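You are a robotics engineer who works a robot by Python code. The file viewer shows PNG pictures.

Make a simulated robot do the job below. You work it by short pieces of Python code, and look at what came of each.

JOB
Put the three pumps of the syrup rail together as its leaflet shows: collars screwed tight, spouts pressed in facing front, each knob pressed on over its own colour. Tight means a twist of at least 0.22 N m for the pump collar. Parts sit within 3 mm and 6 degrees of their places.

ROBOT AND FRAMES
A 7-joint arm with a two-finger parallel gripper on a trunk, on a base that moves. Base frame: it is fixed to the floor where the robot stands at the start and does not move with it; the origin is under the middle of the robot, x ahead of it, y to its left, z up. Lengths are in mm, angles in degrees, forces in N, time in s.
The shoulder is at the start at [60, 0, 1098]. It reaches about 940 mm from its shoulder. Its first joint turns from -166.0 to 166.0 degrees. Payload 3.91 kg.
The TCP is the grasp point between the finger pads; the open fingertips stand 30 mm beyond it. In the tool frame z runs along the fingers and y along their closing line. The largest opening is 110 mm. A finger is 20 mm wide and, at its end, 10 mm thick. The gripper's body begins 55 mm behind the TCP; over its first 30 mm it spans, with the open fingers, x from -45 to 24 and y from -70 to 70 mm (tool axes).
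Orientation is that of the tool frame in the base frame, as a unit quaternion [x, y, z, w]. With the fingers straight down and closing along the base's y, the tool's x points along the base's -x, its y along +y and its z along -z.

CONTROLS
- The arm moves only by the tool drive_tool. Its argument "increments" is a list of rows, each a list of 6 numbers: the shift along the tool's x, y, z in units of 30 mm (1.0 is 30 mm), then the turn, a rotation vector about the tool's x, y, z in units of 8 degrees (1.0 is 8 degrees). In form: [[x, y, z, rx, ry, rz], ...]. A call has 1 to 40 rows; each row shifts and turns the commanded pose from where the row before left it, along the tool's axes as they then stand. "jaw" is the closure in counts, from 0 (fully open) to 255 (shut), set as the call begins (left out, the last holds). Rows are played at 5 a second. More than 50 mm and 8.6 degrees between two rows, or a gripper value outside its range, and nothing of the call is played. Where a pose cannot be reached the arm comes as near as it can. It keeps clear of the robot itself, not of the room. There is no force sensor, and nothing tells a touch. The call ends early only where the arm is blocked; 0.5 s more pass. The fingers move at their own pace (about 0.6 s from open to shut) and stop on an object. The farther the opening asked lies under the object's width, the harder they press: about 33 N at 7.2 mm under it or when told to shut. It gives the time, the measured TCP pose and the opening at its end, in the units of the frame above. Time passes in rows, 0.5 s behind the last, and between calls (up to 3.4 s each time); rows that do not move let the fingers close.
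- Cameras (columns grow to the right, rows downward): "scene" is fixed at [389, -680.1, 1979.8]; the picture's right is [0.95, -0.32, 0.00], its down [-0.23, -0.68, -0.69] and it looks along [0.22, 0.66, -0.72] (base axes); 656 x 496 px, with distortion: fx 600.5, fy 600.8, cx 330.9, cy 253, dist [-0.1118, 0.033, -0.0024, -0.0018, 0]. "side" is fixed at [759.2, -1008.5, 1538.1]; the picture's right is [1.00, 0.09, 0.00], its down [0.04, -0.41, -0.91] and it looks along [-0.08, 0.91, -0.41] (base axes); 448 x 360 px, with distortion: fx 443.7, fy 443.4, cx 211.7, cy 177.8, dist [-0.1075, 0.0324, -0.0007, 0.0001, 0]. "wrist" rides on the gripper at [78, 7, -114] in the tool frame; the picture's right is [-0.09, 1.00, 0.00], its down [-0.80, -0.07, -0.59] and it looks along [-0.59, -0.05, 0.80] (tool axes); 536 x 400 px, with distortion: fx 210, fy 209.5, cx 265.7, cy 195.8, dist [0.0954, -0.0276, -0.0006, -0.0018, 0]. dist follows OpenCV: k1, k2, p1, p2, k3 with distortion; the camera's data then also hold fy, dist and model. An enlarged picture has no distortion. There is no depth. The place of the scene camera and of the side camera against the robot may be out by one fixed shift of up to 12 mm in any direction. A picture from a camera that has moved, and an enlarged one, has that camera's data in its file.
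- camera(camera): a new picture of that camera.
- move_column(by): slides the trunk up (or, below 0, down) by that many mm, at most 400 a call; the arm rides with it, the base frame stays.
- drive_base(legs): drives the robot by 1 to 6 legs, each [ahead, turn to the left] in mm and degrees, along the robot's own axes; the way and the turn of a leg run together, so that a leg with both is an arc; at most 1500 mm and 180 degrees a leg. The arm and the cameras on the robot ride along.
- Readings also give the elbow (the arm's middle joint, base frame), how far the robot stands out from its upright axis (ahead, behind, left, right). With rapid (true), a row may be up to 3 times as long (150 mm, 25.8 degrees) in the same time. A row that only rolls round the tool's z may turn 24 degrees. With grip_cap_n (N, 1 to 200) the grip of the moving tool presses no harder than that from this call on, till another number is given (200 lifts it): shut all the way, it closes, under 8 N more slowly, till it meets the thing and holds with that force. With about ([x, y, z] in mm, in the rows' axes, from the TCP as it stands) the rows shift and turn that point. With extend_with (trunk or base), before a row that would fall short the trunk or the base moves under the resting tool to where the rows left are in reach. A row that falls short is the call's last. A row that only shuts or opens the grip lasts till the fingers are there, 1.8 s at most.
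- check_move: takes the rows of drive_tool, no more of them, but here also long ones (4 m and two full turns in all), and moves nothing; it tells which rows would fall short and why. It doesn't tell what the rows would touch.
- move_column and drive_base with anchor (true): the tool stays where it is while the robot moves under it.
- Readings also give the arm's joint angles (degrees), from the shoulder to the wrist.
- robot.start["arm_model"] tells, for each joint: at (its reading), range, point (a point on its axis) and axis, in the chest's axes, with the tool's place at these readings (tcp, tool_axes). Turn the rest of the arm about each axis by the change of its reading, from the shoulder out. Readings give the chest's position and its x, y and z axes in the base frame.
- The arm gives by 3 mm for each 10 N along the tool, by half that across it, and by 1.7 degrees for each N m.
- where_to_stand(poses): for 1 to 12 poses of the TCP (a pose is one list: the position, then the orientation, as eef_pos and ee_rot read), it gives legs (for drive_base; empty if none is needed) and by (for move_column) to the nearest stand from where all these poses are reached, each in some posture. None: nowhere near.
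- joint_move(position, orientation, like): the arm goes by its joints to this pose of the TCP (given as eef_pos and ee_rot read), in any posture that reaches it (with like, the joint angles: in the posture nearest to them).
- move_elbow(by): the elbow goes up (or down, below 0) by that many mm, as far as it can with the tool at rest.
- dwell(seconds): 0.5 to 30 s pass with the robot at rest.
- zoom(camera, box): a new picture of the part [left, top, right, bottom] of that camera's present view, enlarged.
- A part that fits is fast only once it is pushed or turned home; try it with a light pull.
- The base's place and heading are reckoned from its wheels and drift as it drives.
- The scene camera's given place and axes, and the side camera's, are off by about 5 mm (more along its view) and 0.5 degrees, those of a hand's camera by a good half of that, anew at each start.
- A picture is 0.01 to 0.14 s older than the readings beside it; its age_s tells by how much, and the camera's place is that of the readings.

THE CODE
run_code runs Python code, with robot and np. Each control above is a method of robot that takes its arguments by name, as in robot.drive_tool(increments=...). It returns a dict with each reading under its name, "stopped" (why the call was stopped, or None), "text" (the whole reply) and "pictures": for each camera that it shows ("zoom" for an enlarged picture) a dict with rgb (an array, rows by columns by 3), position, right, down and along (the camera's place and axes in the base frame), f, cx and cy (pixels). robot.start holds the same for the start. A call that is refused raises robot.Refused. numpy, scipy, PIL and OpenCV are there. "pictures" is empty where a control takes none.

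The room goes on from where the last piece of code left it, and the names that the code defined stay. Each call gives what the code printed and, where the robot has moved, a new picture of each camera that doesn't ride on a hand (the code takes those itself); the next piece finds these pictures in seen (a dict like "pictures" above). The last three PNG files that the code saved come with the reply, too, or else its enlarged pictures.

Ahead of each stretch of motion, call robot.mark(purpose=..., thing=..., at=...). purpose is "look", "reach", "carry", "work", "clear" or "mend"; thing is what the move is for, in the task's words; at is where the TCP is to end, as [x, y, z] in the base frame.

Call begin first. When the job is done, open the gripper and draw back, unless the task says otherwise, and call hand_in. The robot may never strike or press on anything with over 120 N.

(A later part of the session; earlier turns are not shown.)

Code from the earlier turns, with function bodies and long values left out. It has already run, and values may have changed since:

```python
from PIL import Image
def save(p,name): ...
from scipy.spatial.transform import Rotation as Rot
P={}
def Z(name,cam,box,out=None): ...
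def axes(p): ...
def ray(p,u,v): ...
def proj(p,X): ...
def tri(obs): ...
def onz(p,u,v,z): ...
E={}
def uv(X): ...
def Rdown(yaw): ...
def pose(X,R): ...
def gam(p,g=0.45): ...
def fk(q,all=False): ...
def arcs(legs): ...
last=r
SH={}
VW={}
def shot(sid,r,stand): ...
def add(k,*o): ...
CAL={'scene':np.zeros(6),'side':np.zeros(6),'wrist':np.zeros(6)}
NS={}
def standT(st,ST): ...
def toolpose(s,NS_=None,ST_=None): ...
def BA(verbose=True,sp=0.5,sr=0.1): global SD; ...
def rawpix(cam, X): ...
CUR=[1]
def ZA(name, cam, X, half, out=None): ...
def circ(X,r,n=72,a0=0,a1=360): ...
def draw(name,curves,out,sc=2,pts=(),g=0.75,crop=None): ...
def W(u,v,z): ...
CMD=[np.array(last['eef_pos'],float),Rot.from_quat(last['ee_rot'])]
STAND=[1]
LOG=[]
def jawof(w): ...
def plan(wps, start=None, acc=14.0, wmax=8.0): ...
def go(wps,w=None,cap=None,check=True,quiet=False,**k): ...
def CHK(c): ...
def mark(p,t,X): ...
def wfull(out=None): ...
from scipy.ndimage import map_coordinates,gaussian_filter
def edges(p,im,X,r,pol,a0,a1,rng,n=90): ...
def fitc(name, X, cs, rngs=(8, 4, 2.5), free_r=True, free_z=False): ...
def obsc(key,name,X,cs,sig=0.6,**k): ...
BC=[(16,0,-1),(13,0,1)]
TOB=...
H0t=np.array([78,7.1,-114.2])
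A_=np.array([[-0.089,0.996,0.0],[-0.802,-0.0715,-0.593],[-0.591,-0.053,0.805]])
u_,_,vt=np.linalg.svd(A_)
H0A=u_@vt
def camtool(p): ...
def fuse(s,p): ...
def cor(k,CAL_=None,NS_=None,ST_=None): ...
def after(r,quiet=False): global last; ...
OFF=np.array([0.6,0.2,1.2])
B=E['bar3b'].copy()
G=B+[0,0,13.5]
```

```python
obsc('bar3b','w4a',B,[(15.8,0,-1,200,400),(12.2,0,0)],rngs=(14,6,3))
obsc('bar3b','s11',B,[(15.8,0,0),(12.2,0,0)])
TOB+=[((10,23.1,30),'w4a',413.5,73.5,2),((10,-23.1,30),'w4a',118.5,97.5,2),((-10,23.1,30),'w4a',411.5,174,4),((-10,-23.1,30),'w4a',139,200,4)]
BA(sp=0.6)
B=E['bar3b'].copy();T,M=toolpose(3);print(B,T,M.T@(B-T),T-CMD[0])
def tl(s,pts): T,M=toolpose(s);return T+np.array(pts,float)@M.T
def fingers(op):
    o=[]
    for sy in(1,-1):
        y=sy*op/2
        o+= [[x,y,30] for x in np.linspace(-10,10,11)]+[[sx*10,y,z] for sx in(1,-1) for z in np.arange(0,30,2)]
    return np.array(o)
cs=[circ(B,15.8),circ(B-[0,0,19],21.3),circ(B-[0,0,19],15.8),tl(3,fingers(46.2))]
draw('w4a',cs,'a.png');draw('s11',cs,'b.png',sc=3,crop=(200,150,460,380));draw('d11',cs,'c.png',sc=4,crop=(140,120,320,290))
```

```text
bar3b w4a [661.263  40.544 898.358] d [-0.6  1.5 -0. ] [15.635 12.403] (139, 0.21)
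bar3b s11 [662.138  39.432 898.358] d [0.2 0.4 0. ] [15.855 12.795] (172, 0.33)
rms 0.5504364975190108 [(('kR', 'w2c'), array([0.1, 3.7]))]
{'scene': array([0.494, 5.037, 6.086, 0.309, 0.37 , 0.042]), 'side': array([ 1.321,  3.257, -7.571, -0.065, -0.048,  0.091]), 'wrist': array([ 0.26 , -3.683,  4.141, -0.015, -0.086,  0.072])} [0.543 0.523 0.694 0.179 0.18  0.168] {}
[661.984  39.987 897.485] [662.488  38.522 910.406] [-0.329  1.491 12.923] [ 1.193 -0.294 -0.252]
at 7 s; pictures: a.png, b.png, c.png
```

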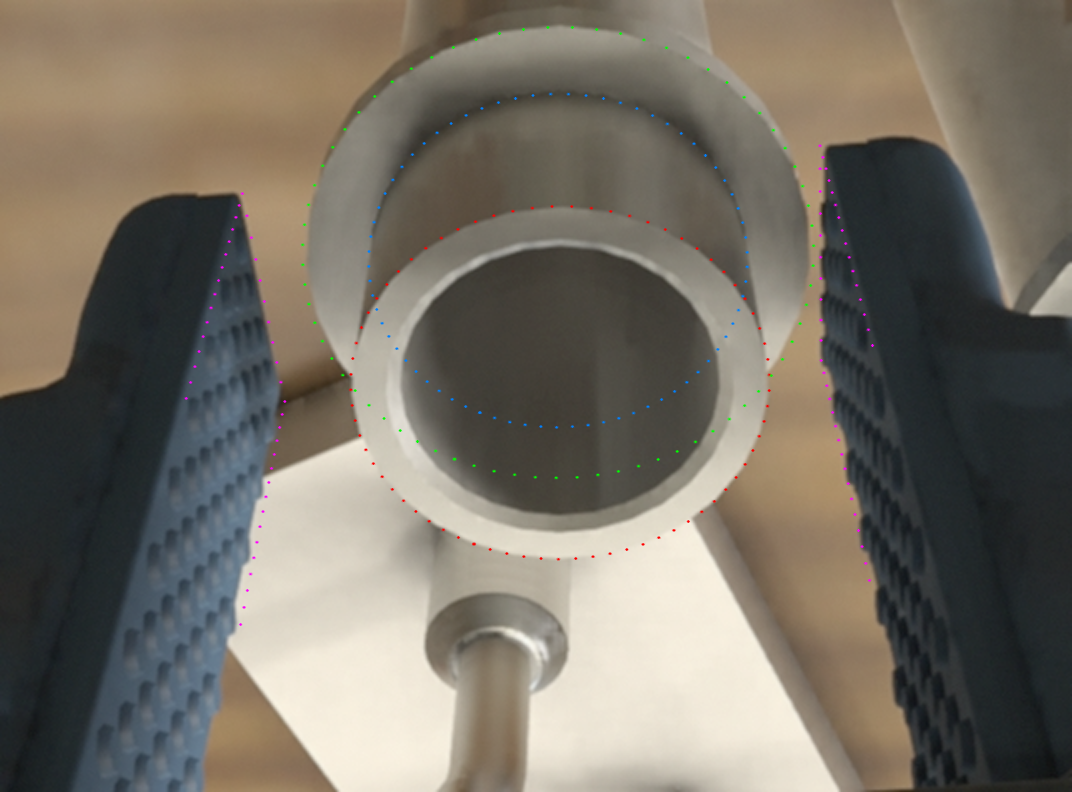

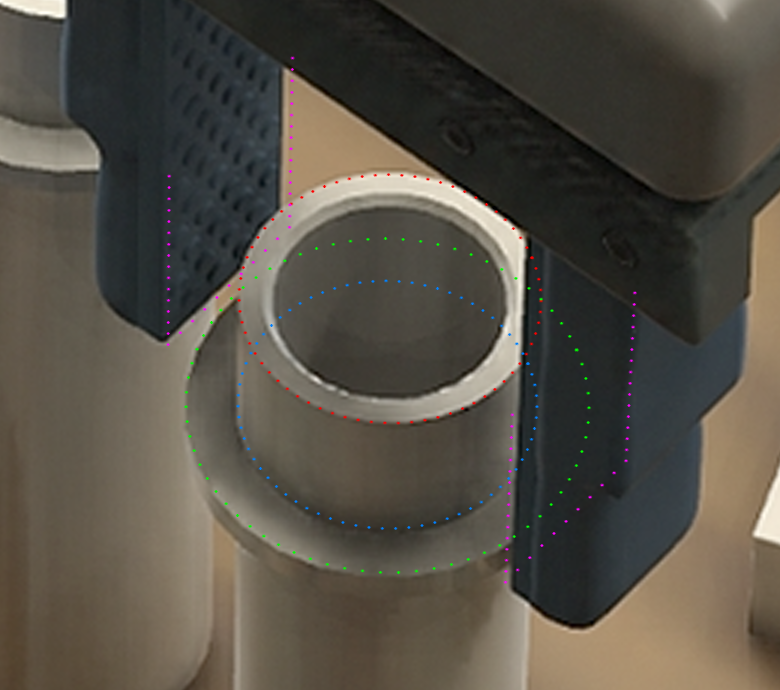

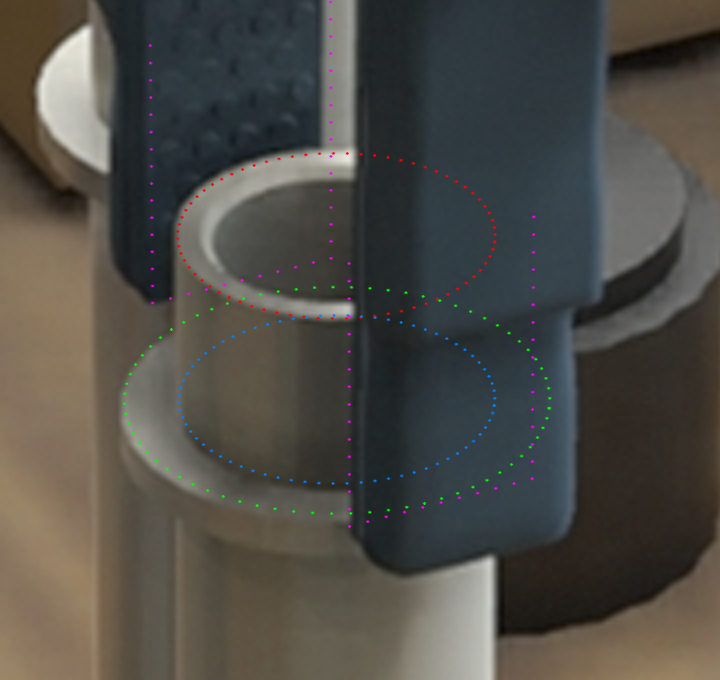

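```python
def grip(w=0,cap=None,d=None,n=1):
    rows=[[0.]*6]*n
    if d is not None:
        rows=[list(map(float,np.r_[np.array(d)/30,0,0,0]))]+rows;CMD[0]=CMD[0]+CMD[1].apply(d)
    a=dict(increments=rows,jaw=jawof(w))
    if cap is not None:a['grip_cap_n']=cap
    r=robot.drive_tool(**a);after(r)
    if r['stopped']: print(r['text'])
    return r['opening']
grip(0,d=[0,1.4,0],n=2)
ZA('w5a','wrist',B,40);print(fitc('w5a',B,[(15.7,0,0),(12.3,0,0)]));draw('w5a',[circ(B,15.8),circ(B-[0,0,19],21.3)],'a.png',sc=1.5)
```

```text
shot 4 t 8.2 None pos [660.9  39.8 910.6] uv [ 588.  -304.2  910.6] err [ 0.3 -0.2 -0. ] e-c [-1.1  1.6 -1.1] rot [-0.01  0.04 -0.04] open 30.4 q [1.0, 27.8, -30.4, 134.2, 33.5, 25.3, -59.8] chest z 1098.1
(array([661.296,  39.826, 897.485]), array([15.767, 12.852]), (164, 0.56))
at 8 s; pictures: scene, side, a.png
```

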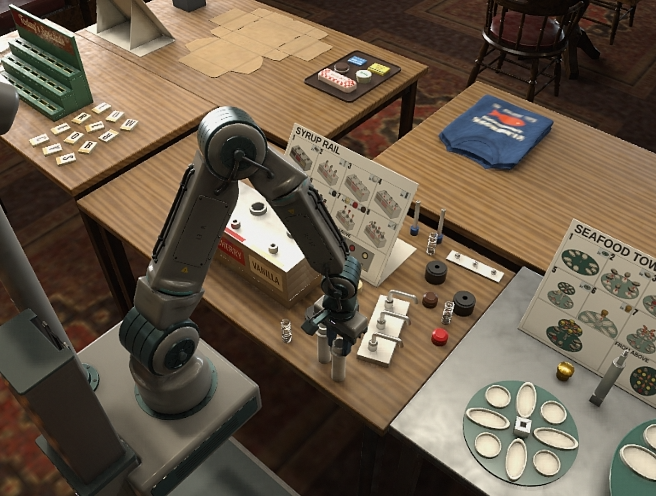

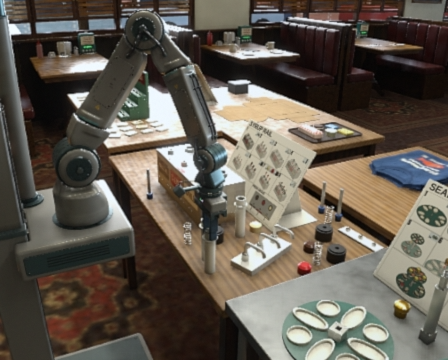

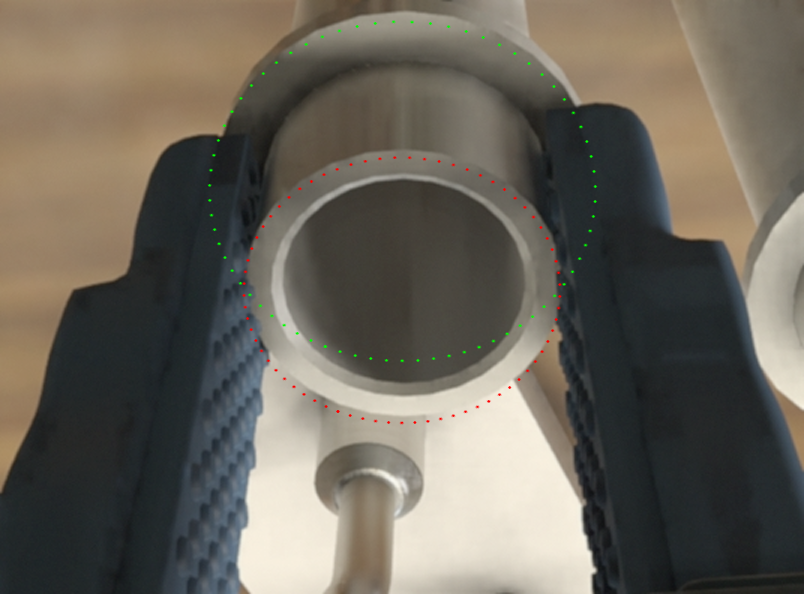

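```python
OFF=np.array([0.7,0.,0.4])
S_=E['sockC'].copy();X=CMD[0].copy()
mark('carry','pump barrel',S_+[0,0,35])
go([(np.r_[X[:2],1115],None,42,55),(np.r_[S_[:2],1115],None,45,22),(S_+[0,0,151+16]-OFF,None,20)])
wfull('a.png')
ZA('w6a','wrist',S_,50,'b.png');ZA('s12','scene',S_+[0,0,40],90,'c.png')
```

```text
check: every row is in reach
shot 5 t 12.9 None pos [ 532.6  619.3 1089.2] uv [ 774.6  259.3 1089.2] err [ 2.8  0.1 -1.1] e-c [0.1 1.4 0.3] rot [ 0.05  0.08 -0.1 ] open 30.4 q [-49.6, 44.9, -20.9, 61.3, 15.2, 76.3, 30.2] chest z 1098.2
at 13 s; pictures: scene, side, a.png, b.png, c.png
```

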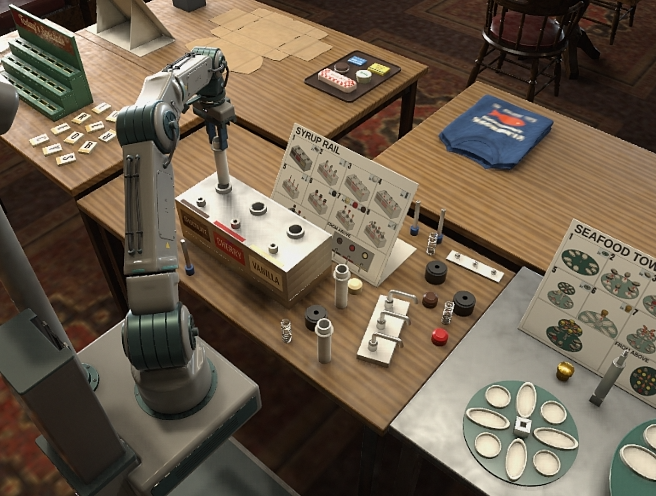

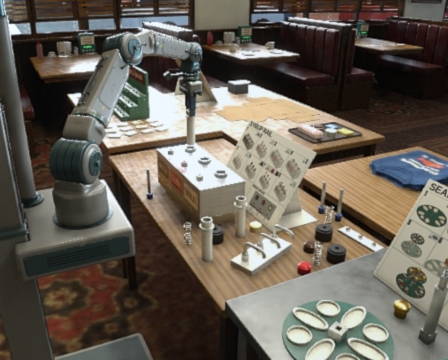

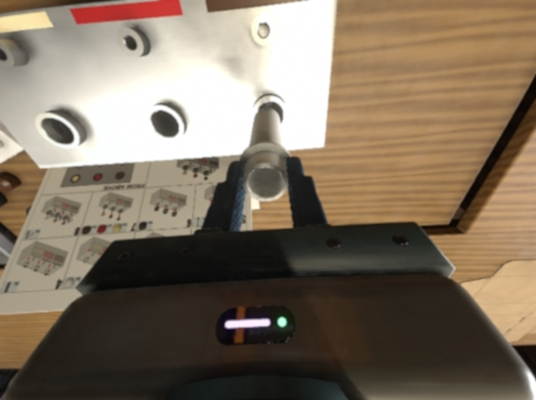

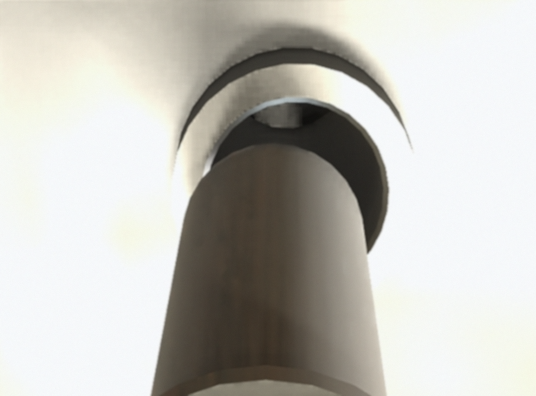

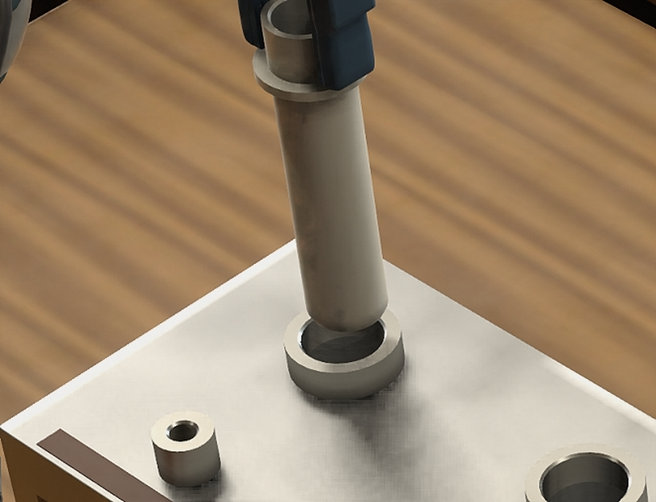

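```python
ZA('w6b','wrist',E['sockR'],45);ZA('w6c','wrist',E['sockV'],45);ZA('w6d','wrist',E['nipC'],45);ZA('w6e','wrist',E['nipR'],45);ZA('w6f','wrist',E['nipV'],45)
ZA('d12','side',S_+[0,0,40],90)
SC=[(17.4,0,1)];NC=[(6.2,0,1)]
def montage(ims,out,cols=3):
    h=max(i.shape[0] for i in ims);w=max(i.shape[1] for i in ims);rows=(len(ims)+cols-1)//cols
    M=np.zeros((rows*h,cols*w,3),np.uint8)
    for j,i in enumerate(ims): M[j//cols*h:j//cols*h+i.shape[0],j%cols*w:j%cols*w+i.shape[1]]=i
    Image.fromarray(M).save(out)
ims=[]
for n,k in[('w6a','sockC'),('w6b','sockR'),('w6c','sockV'),('w6d','nipC'),('w6e','nipR'),('w6f','nipV')]:
    X=E[k];ims.append(draw(n,[circ(X,17.4,36),circ(X,23,36)] if k[0]=='s' else [circ(X,6.2,24),circ(X,12.4,24)],None,sc=1,g=1.5))
montage(ims,'a.png')
Z('w6g','wrist',[0,0,345,200],'b.png');VW['w6g']=('wrist',5);save(P['d12'],'c.png')
```

```text
at 13 s; pictures: a.png, b.png, c.png
```

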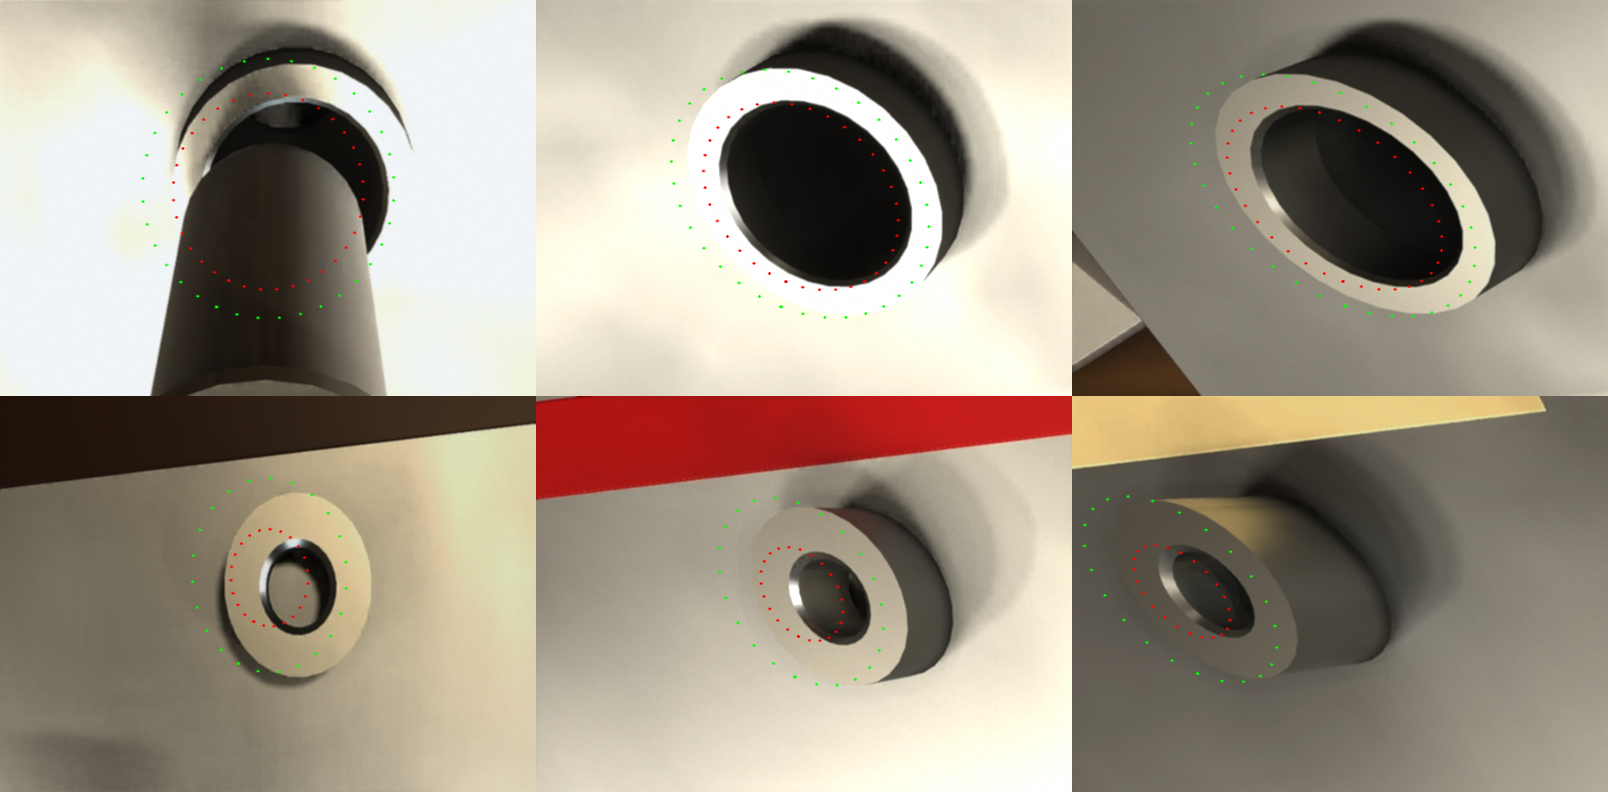

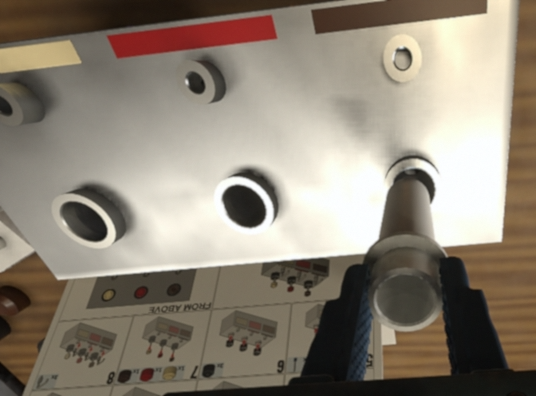

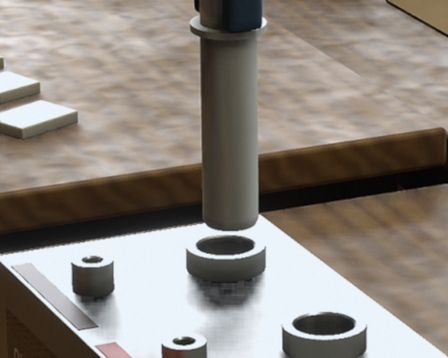

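```python
def near(name,u,v,z): return onz(cor(name),u,v,z)
zS=923.5;zN=927.5
obsc('sockC','w6a',near('w6a',296,196,zS),[(17.2,0,1,80,265)])
obsc('sockR','w6b',near('w6b',279,193,zS),[(17.2,0,1)])
obsc('sockV','w6c',near('w6c',284,195,zS),[(17.2,0,0),(22.7,0,0)])
obsc('nipC','w6d',near('w6d',298,190,zN),[(6.2,0,0),(12.2,0,0)])
obsc('nipR','w6e',near('w6e',294,201,zN),[(6.2,0,0),(12.2,0,0)])
obsc('nipV','w6f',near('w6f',134,193,zN),[(6.2,0,0),(12.2,0,0)])
for k,ns in dict(sockC=['s1','d1','d12'],sockR=['s1','d1','w2b'],sockV=['s2','d1']).items():
    for n in ns: obsc(k,n,E[k],[(17.2,0,1)],rngs=(4,2.5,2))
for k,ns in dict(nipC=['s1','s12'],nipR=['s1'],nipV=['s2','w2b']).items():
    for n in ns: obsc(k,n,E[k],[(6.,0,1),(12.2,0,0,150,380)],rngs=(3,2,2))
add('cBL',('w6g',502,241));add('cBR',('w6g',58,279));add('rFR',('w6g',107.5,35));add('rBR',('w6g',117,58));add('vFL',('w6g',71,41));add('vBL',('w6g',81,64))
add('rFL',('w6g',273,15.5),('s1',260,371));add('rBL',('w6g',277,39),('s1',281,358))
BA(sp=0.6)
for k in['sockC','sockR','sockV','nipC','nipR','nipV','cFL','cBL','cFR','cBR','vFL','vBL','rFR','rBR','rFL','rBL']: print(k,E[k],uv(E[k]),SD[k])
print(NS[5],toolpose(5)[0]-CMD[0])
```

```text
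sockC w6a [528.675 624.253 923.5  ] d [ 0.1  0.3 -0. ] [16.67] (90, 0.23)
sockR w6b [597.068 509.154 923.5  ] d [ 0.6  0.3 -0. ] [17.121] (88, 0.02)
sockV w6c [665.182 394.741 923.5  ] d [ 0.7  0.3 -0. ] [17.115 22.607] (180, 0.04)
nipC w6d [459.25  582.287 927.5  ] d [ 0.2 -0.  -0. ] [ 6.163 11.828] (180, 0.02)
nipR w6e [527.551 467.731 927.5  ] d [ 0.3 -0.  -0. ] [ 6.167 11.848] (148, 0.03)
nipV w6f [595.685 353.376 927.5  ] d [ 0.4 -0.  -0. ] [ 6.174 11.83 ] (131, 0.03)
sockC s1 [530.124 619.584 923.739] d [-0.4  0.4 -0. ] [17.083] (77, 0.11)
sockC d1 [529.674 621.088 923.739] d [-0.9  1.9 -0. ] [16.427] (90, 0.03)
sockC d12 [529.696 620.513 923.739] d [-0.8  1.4 -0. ] [16.86] (90, 0.04)
sockR s1 [599.055 505.99  922.429] d [-0.2 -0.5 -0. ] [17.185] (86, 0.02)
sockR d1 [598.609 508.224 922.429] d [-0.7  1.7 -0. ] [16.582] (90, 0.04)
sockR w2b [599.247 506.456 922.429] d [-0. -0. -0.] [16.974] (81, 0.05)
sockV s2 [667.853 390.742 922.283] d [-0.4  0.6 -0. ] [17.146] (85, 0.06)
sockV d1 [667.962 392.246 922.283] d [-0.3  2.1 -0. ] [16.61] (90, 0.03)
nipC s1 [460.141 578.483 927.277] d [ 0.   0.8 -0. ] [ 6.089 11.877] (162, 0.05)
nipC s12 [460.084 578.237 927.277] d [-0.1  0.6 -0. ] [ 6.163 11.838] (168, 0.08)
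nipR s1 [528.982 463.624 926.894] d [-0.   0.3 -0. ] [ 6.133 11.851] (179, 0.05)
nipV s2 [597.903 348.938 926.307] d [-0.1  0.1 -0. ] [ 6.106 11.924] (178, 0.03)
nipV w2b [598.153 348.914 926.307] d [ 0.2  0.  -0. ] [ 5.906 11.951] (160, 0.06)
rms 0.592937967605318 [(('kR', 'w2c'), array([0.1, 3.5]))]
{'scene': array([1.037, 3.667, 2.792, 0.259, 0.344, 0.007]), 'side': array([ 0.559, -0.455, -9.734, -0.246, -0.005,  0.069]), 'wrist': array([ 0.408, -3.711,  4.152, -0.021, -0.123, -0.027])} [0.376 0.504 0.683 0.172 0.116 0.089] {}
sockC [529.657 624.41  920.357] [774.673 265.184 920.357] [0.818 0.78  1.198]
sockR [598.903 508.117 920.835] [774.614 129.834 920.835] [0.728 0.705 0.933]
sockV [668.04  392.428 920.934] [774.769  -4.941 920.934] [0.692 0.746 0.928]
nipC [459.444 581.878 924.641] [692.584 264.598 924.641] [0.761 0.727 1.146]
nipR [528.67  466.135 924.844] [692.789 129.731 924.844] [0.663 0.699 0.937]
nipV [597.906 350.309 924.771] [692.96   -5.213 924.771] [0.612 0.731 0.889]
cFL [393.688 626.399 907.974] [658.894 336.508 907.974] [0.944 2.805 2.344]
cBL [538.859 717.004 905.417] [829.986 340.011 905.417] [1.04  1.631 1.823]
cFR [608.139 268.465 907.207] [659.845 -80.756 907.207] [0.714 1.675 1.757]
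cBR [753.673 355.939 905.95 ] [829.646 -80.129 905.95 ] [0.873 0.964 1.146]
vFL [544.696 382.102 906.127] [663.529  49.341 906.127] [0.692 0.825 0.985]
vBL [553.654 388.665 907.93 ] [674.585  50.392 907.93 ] [0.736 0.848 1.021]
rFR [531.576 403.861 906.675] [663.401  74.75  906.675] [0.683 0.819 0.98 ]
rBR [541.073 409.672 907.107] [674.534  74.879 907.107] [0.691 0.818 0.983]
rFL [475.058 498.62  906.647] [663.369 185.085 906.647] [0.79  0.855 1.169]
rBL [485.516 503.659 906.963] [674.931 184.059 906.963] [0.797 0.864 1.178]
[ 0.056 -0.064  0.133 -0.016 -0.011  0.021] [ 2.856  0.086 -0.959]
at 13 s; pictures: none, as the robot has not moved
```

```python
def sil(name,X,r,ax=(0,0,1),rng=2.5,h=2.0):
    # lateral offset of a cylinder's axis at X, seen in picture name
    p=cor(name);im=gaussian_filter(p['rgb'].astype(float),(0.7,0.7,0));ax=np.array(ax,float);X=np.array(X,float)
    d=X-p['position'];n=np.cross(d,ax);n/=np.linalg.norm(n);dh=np.linalg.norm(d-ax*(d@ax));out=[];gs=[]
    s=np.arange(-rng,rng,.03)
    for sg in(1,-1):
        I=0
        for t in np.linspace(-h,h,7):
            q=proj(p,X+ax*t+np.outer(sg*r+s,n));I=I+np.stack([map_coordinates(im[...,c],[q[:,1],q[:,0]],order=1,mode='nearest') for c in range(3)],-1)/7
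        g=np.linalg.norm(np.gradient(gaussian_filter(I,(3,0)),axis=0),axis=1);j=np.argmax(g);m=(g>.7*g[j])&(np.abs(s-s[j])<.6)
        out.append(sg*r+(s[m]*g[m]).sum()/g[m].sum());gs.append(g[j]/.03)
    w=(out[0]-out[1])/2
    return n,(out[0]+out[1])/2,w*dh/np.hypot(dh,w),min(gs)
def axisfit(names,X,r,ax=(0,0,1),v=True,**k):
    A=[];b=[]
    for nme in names:
        n,o,w,g=sil(nme,X,r,ax,**k);A.append(n[:2]);b.append(o)
        if v: print('  ',nme,np.round(n[:2],2),'off %.2f r %.2f g %.0f'%(o,w,g))
    d=np.linalg.lstsq(np.array(A),np.array(b),rcond=0.05)[0];return np.array(X)+np.r_[d,0]
T,M=toolpose(5);print(T)
ZA('w6h','wrist',T+[0,0,-30],50)
Xt,_,q=fitc('w6h',T+[0,0,-13],[(15.7,0,0),(12.3,0,0)]);print('top',Xt,_,q,M.T@(Xt-T))
for dz in(-50,-80,-110,-135):
    print(dz,axisfit(['s12','d12','w6a' if dz<-70 else 'w6h'],T+[0,0,dz],15.7,rng=4))
S_=E['sockC'].copy()
def cyl(X,r,z0,z1): return [circ(np.r_[X[:2],z0],r,48),circ(np.r_[X[:2],z1],r,48)]
cs=cyl(T,15.7,T[2]-13,T[2]-149)+[circ(S_,17.1),circ(S_,22.6)]
draw('w6a',cs,'a.png',sc=1.5,g=1);draw('s12',cs,'b.png',sc=2,crop=(200,0,460,420),g=1);draw('d12',cs,'c.png',sc=3,crop=(150,0,310,300),g=1)
```

```text
[ 532.698  619.247 1089.38 ]
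top [ 532.897  619.293 1076.38 ] [15.69  13.139] (166, 0.05) [-0.204 -0.078 13.   ]
   s12 [ 0.99 -0.11] off 1.38 r 15.79 g 57
   d12 [0.99 0.14] off 1.81 r 15.80 g 23
   w6h [ 0.43 -0.9 ] off -1.18 r 15.38 g 43
-50 [ 534.274  621.291 1039.38 ]
   s12 [ 0.99 -0.11] off 1.31 r 15.57 g 81
   d12 [0.99 0.14] off 1.23 r 15.45 g 14
   w6a [ 0.43 -0.9 ] off -0.57 r 15.65 g 184
-80 [ 533.949  620.417 1009.38 ]
   s12 [ 0.99 -0.11] off 1.07 r 15.56 g 86
   d12 [0.99 0.14] off 0.80 r 15.35 g 12
   w6a [ 0.43 -0.9 ] off -0.86 r 15.65 g 146
-110 [533.605 620.543 979.38 ]
   s12 [ 0.99 -0.11] off 0.44 r 15.71 g 59
   d12 [0.99 0.14] off 1.08 r 16.20 g 51
   w6a [ 0.43 -0.9 ] off -1.11 r 15.64 g 152
-135 [533.449 620.867 954.38 ]
at 13 s; pictures: a.png, b.png, c.png
```

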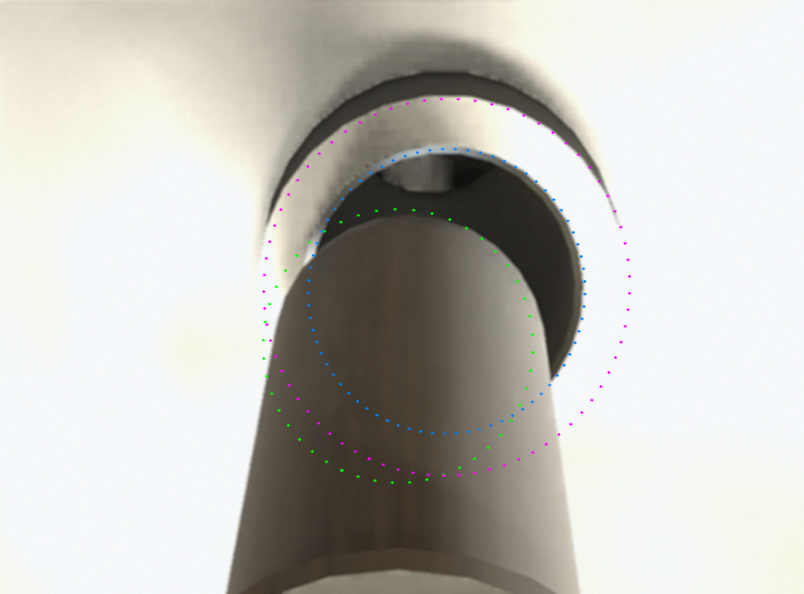

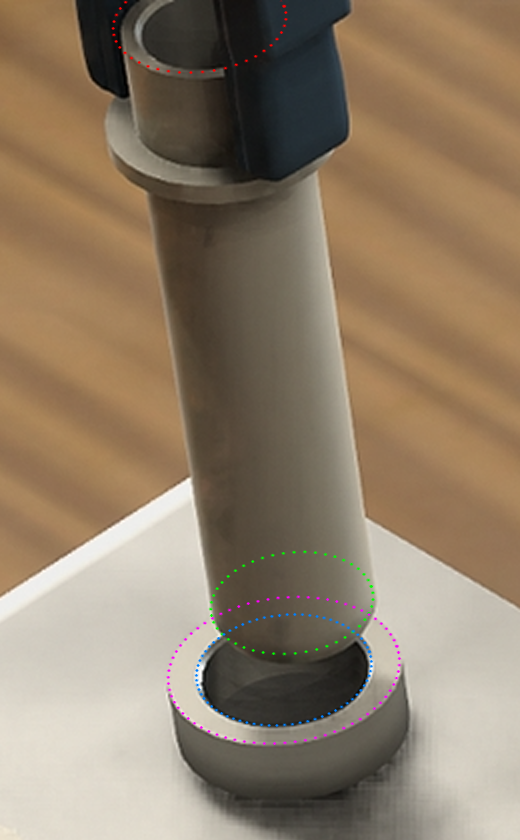

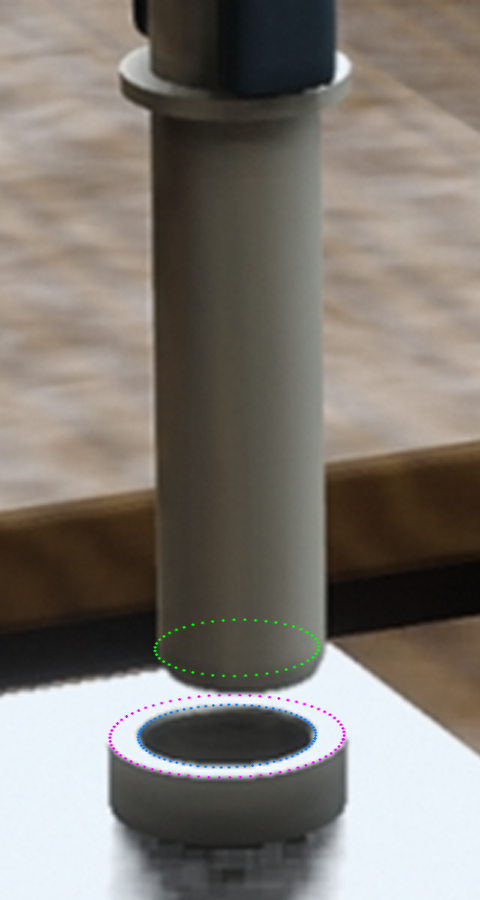

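```python
X=CMD[0]+[-3.5,3.6,0]
go([(X+[0,0,-8],None,10,4),(X+[0,0,-28],None,10)])
ZA('w7a','wrist',S_,50,'a.png');ZA('s13','scene',S_+[0,0,40],90,'b.png')
T,M=toolpose(CUR[0]);print(fitc(ZA('w7h','wrist',T+[0,0,-30],50) and 'w7h',T+[0,0,-13],[(15.7,0,0),(12.3,0,0)])[0]-T)
```

```text
check: every row is in reach
shot 6 t 14.0 None pos [ 528.5  623.2 1062.5] uv [ 773.1  264.7 1062.5] err [2.2 0.5 0.2] e-c [-0.5 -1.2 -0.6] rot [-0.05  0.07 -0.05] open 30.4 q [-50.1, 46.1, -20.4, 63.6, 15.3, 72.9, 30.4] chest z 1098.2
[  0.201   0.025 -13.   ]
at 14 s; pictures: scene, side, a.png, b.png
```

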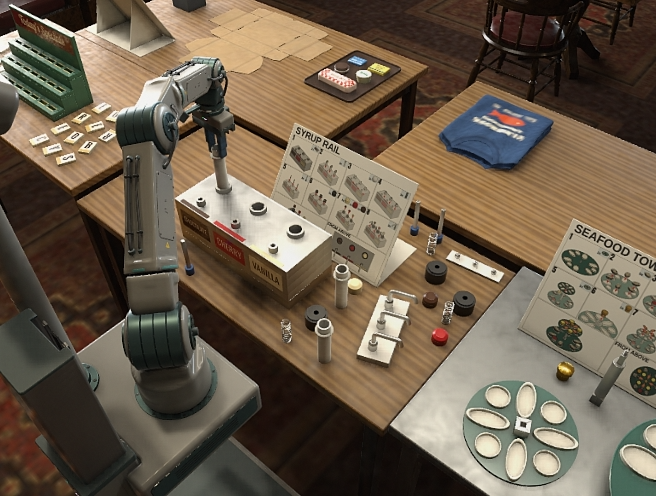

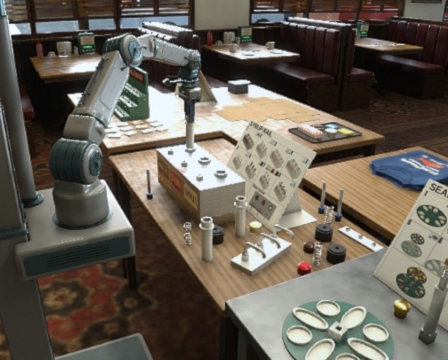

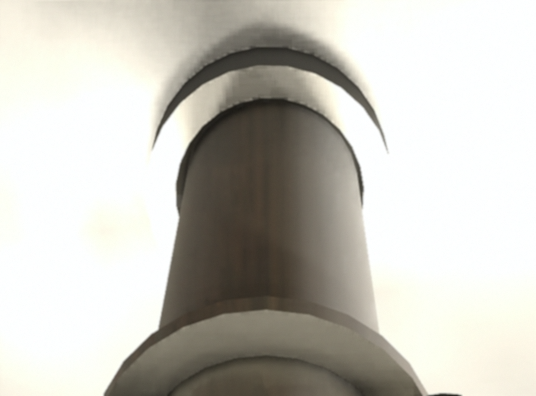

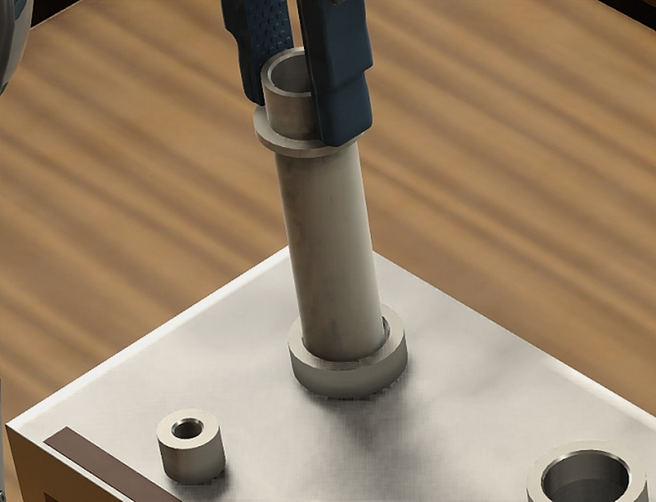

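```python
X=CMD[0].copy()
go([(np.r_[X[:2],966],None,24,0),(np.r_[X[:2],955],None,6)])
ZA('w8a','wrist',S_+[0,0,10],50,'a.png');ZA('s14','scene',S_+[0,0,20],60,'b.png');ZA('d14','side',S_+[0,0,20],60,'c.png')
T,M=toolpose(CUR[0]);print(fitc('w8a',T+[0,0,-13],[(15.7,0,0),(12.3,0,0)])[0]-T)
```

```text
check: every row is in reach
shot 7 t 15.7 None pos [528.1 623.6 960.3] uv [772.9 265.3 960.3] err [1.7 0.8 5.3] e-c [ 0.  -0.4 -0.2] rot [ 0.06 -0.16 -0.03] open 30.4 q [-49.7, 52.1, -18.4, 69.7, 16.4, 60.7, 29.5] chest z 1099.0
[  0.236   0.075 -13.   ]
at 16 s; pictures: scene, side, a.png, b.png, c.png
```

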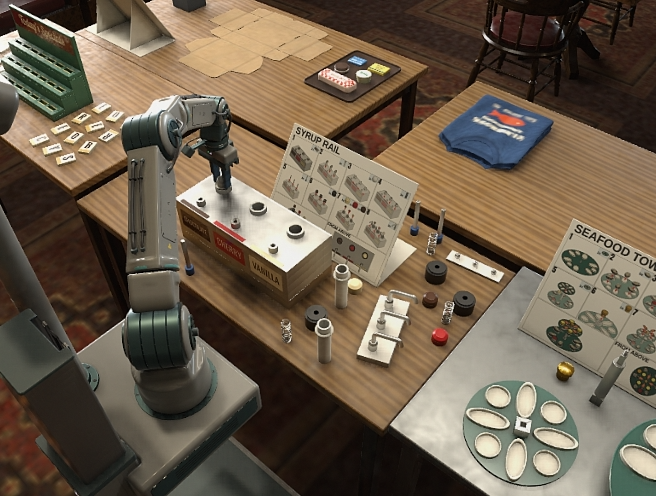

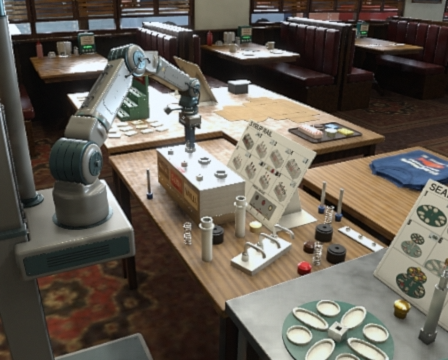

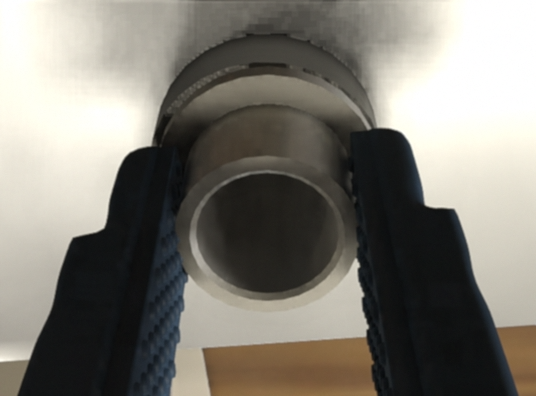

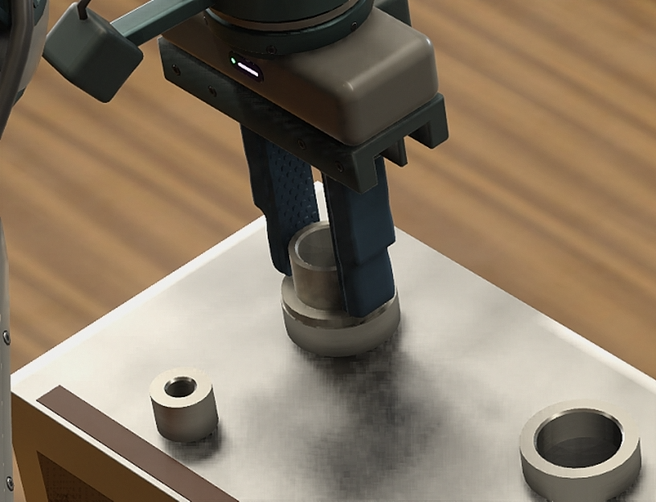

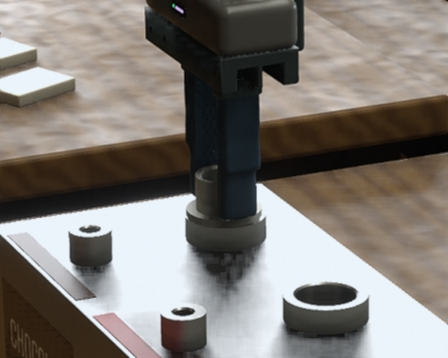

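```python
T,M=toolpose(CUR[0]);Bt=T+[0.2,0,-13]
ZA('d15','side',S_+[0,0,5],30);ZA('s15','scene',S_+[0,0,5],30);ZA('w8b','wrist',S_+[-15,-9,0],22)
cs=[circ(Bt,15.7,36),circ(Bt-[0,0,19],21.3,36),circ(Bt-[0,0,22.5],21.3,36),circ(S_,22.6,36),circ(S_-[0,0,13.5],22.6,36)]
def dual(name,cs,out,sc,crop,g=0.8):
    montage([draw(name,[],None,sc=sc,crop=crop,g=g),draw(name,cs,None,sc=sc,crop=crop,g=g)],out,2)
def cr(name,X,hw,hh=None):
    u=proj(cor(name),X)[0];hh=hh or hw;return (max(0,u[0]-hw),max(0,u[1]-hh),u[0]+hw,u[1]+hh)
dual('d15',cs,'a.png',5,cr('d15',S_+[0,0,5],60));dual('s15',cs,'b.png',4,cr('s15',S_+[0,0,5],80));dual('w8b',cs,'c.png',1.4,None)
```

```text
at 16 s; pictures: a.png, b.png, c.png
```

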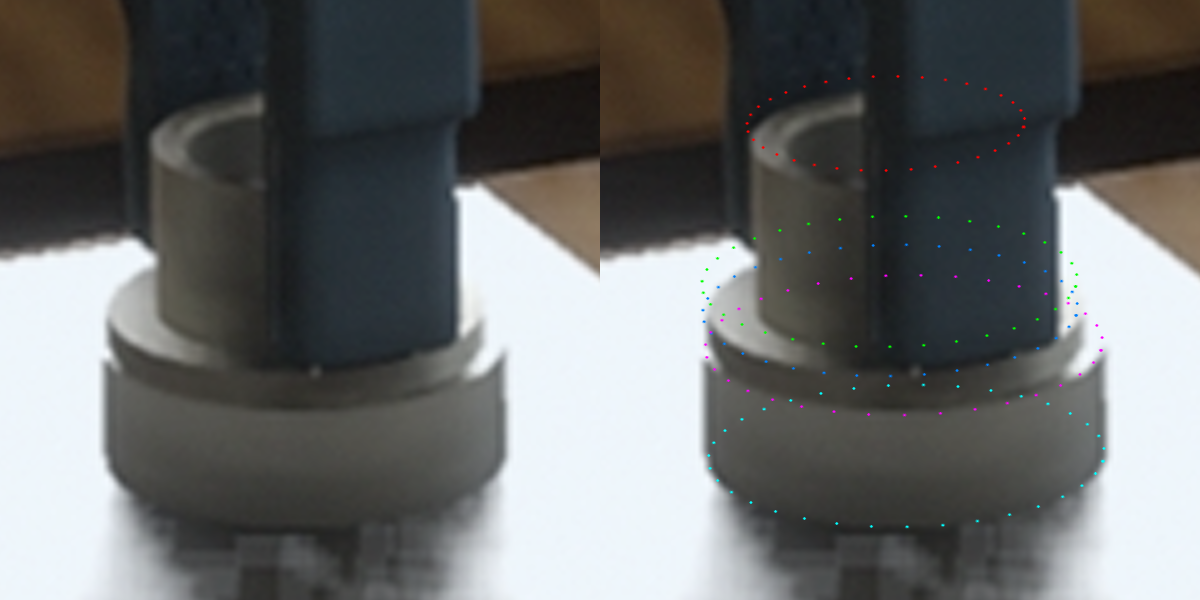

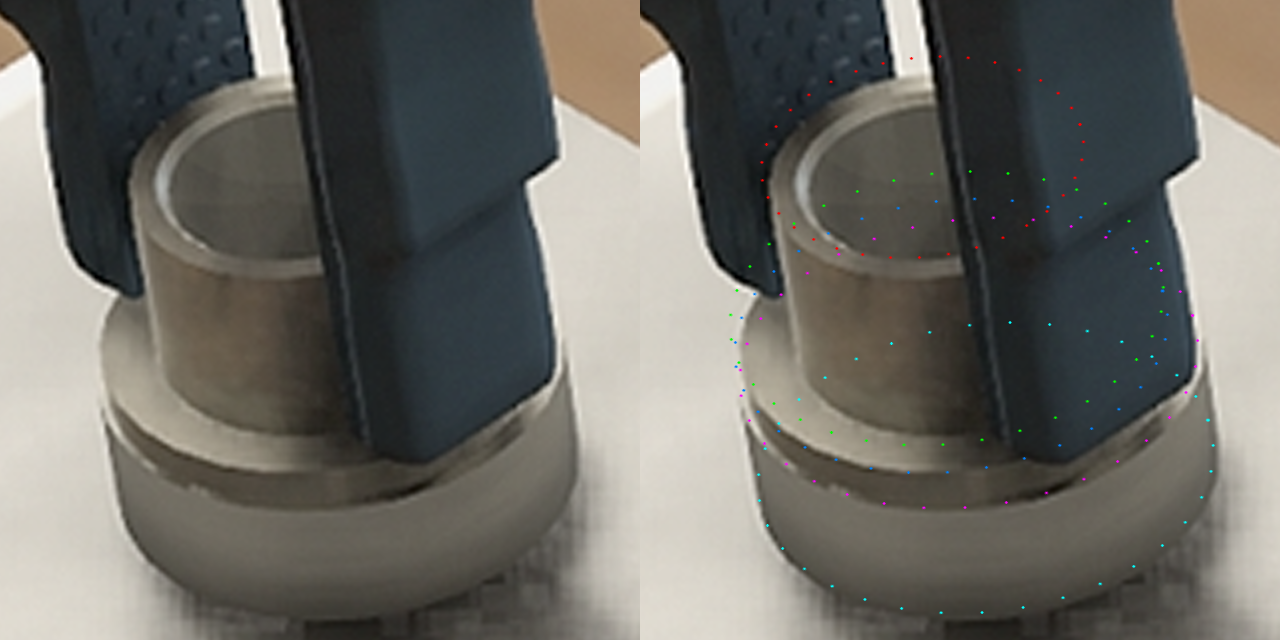

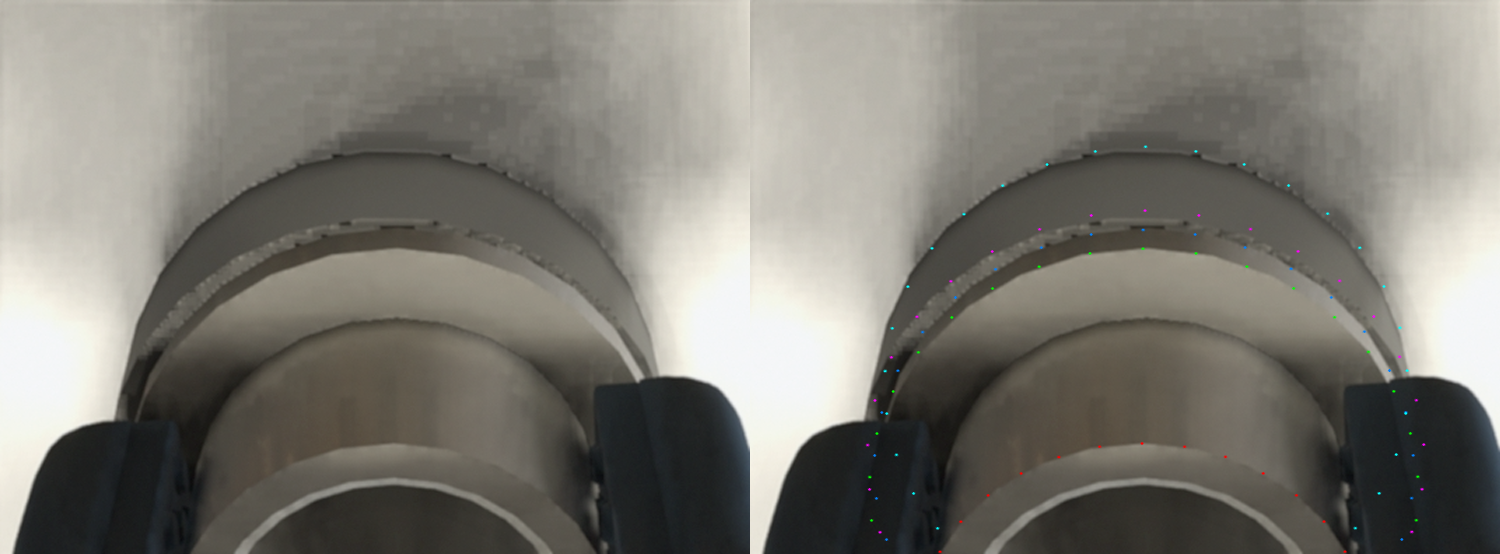

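```python
mark('work','pump barrel',np.r_[S_[:2],962])
X=CMD[0].copy()
go([(np.r_[X[:2],962.5],None,6)])
ZA('d16','side',S_+[0,0,5],30);ZA('s16','scene',S_+[0,0,5],30);ZA('w9b','wrist',S_+[-15,-9,0],22)
montage([draw(n,[],None,sc=5,crop=cr(n,S_+[0,0,5],60)) for n in('d15','d16')],'a.png',2)
montage([draw(n,[],None,sc=4,crop=cr(n,S_+[0,0,5],80)) for n in('s15','s16')],'b.png',2)
```

```text
check: every row is in reach
shot 8 t 16.5 None pos [528.  623.1 961.7] uv [772.5 264.9 961.7] err [ 1.6  0.3 -0.8] e-c [ 0.3 -0.7 -0.4] rot [ 0.05 -0.05 -0.03] open 30.4 q [-49.6, 51.7, -18.3, 69.9, 16.4, 60.8, 29.4] chest z 1098.7
at 17 s; pictures: scene, side, a.png, b.png
```

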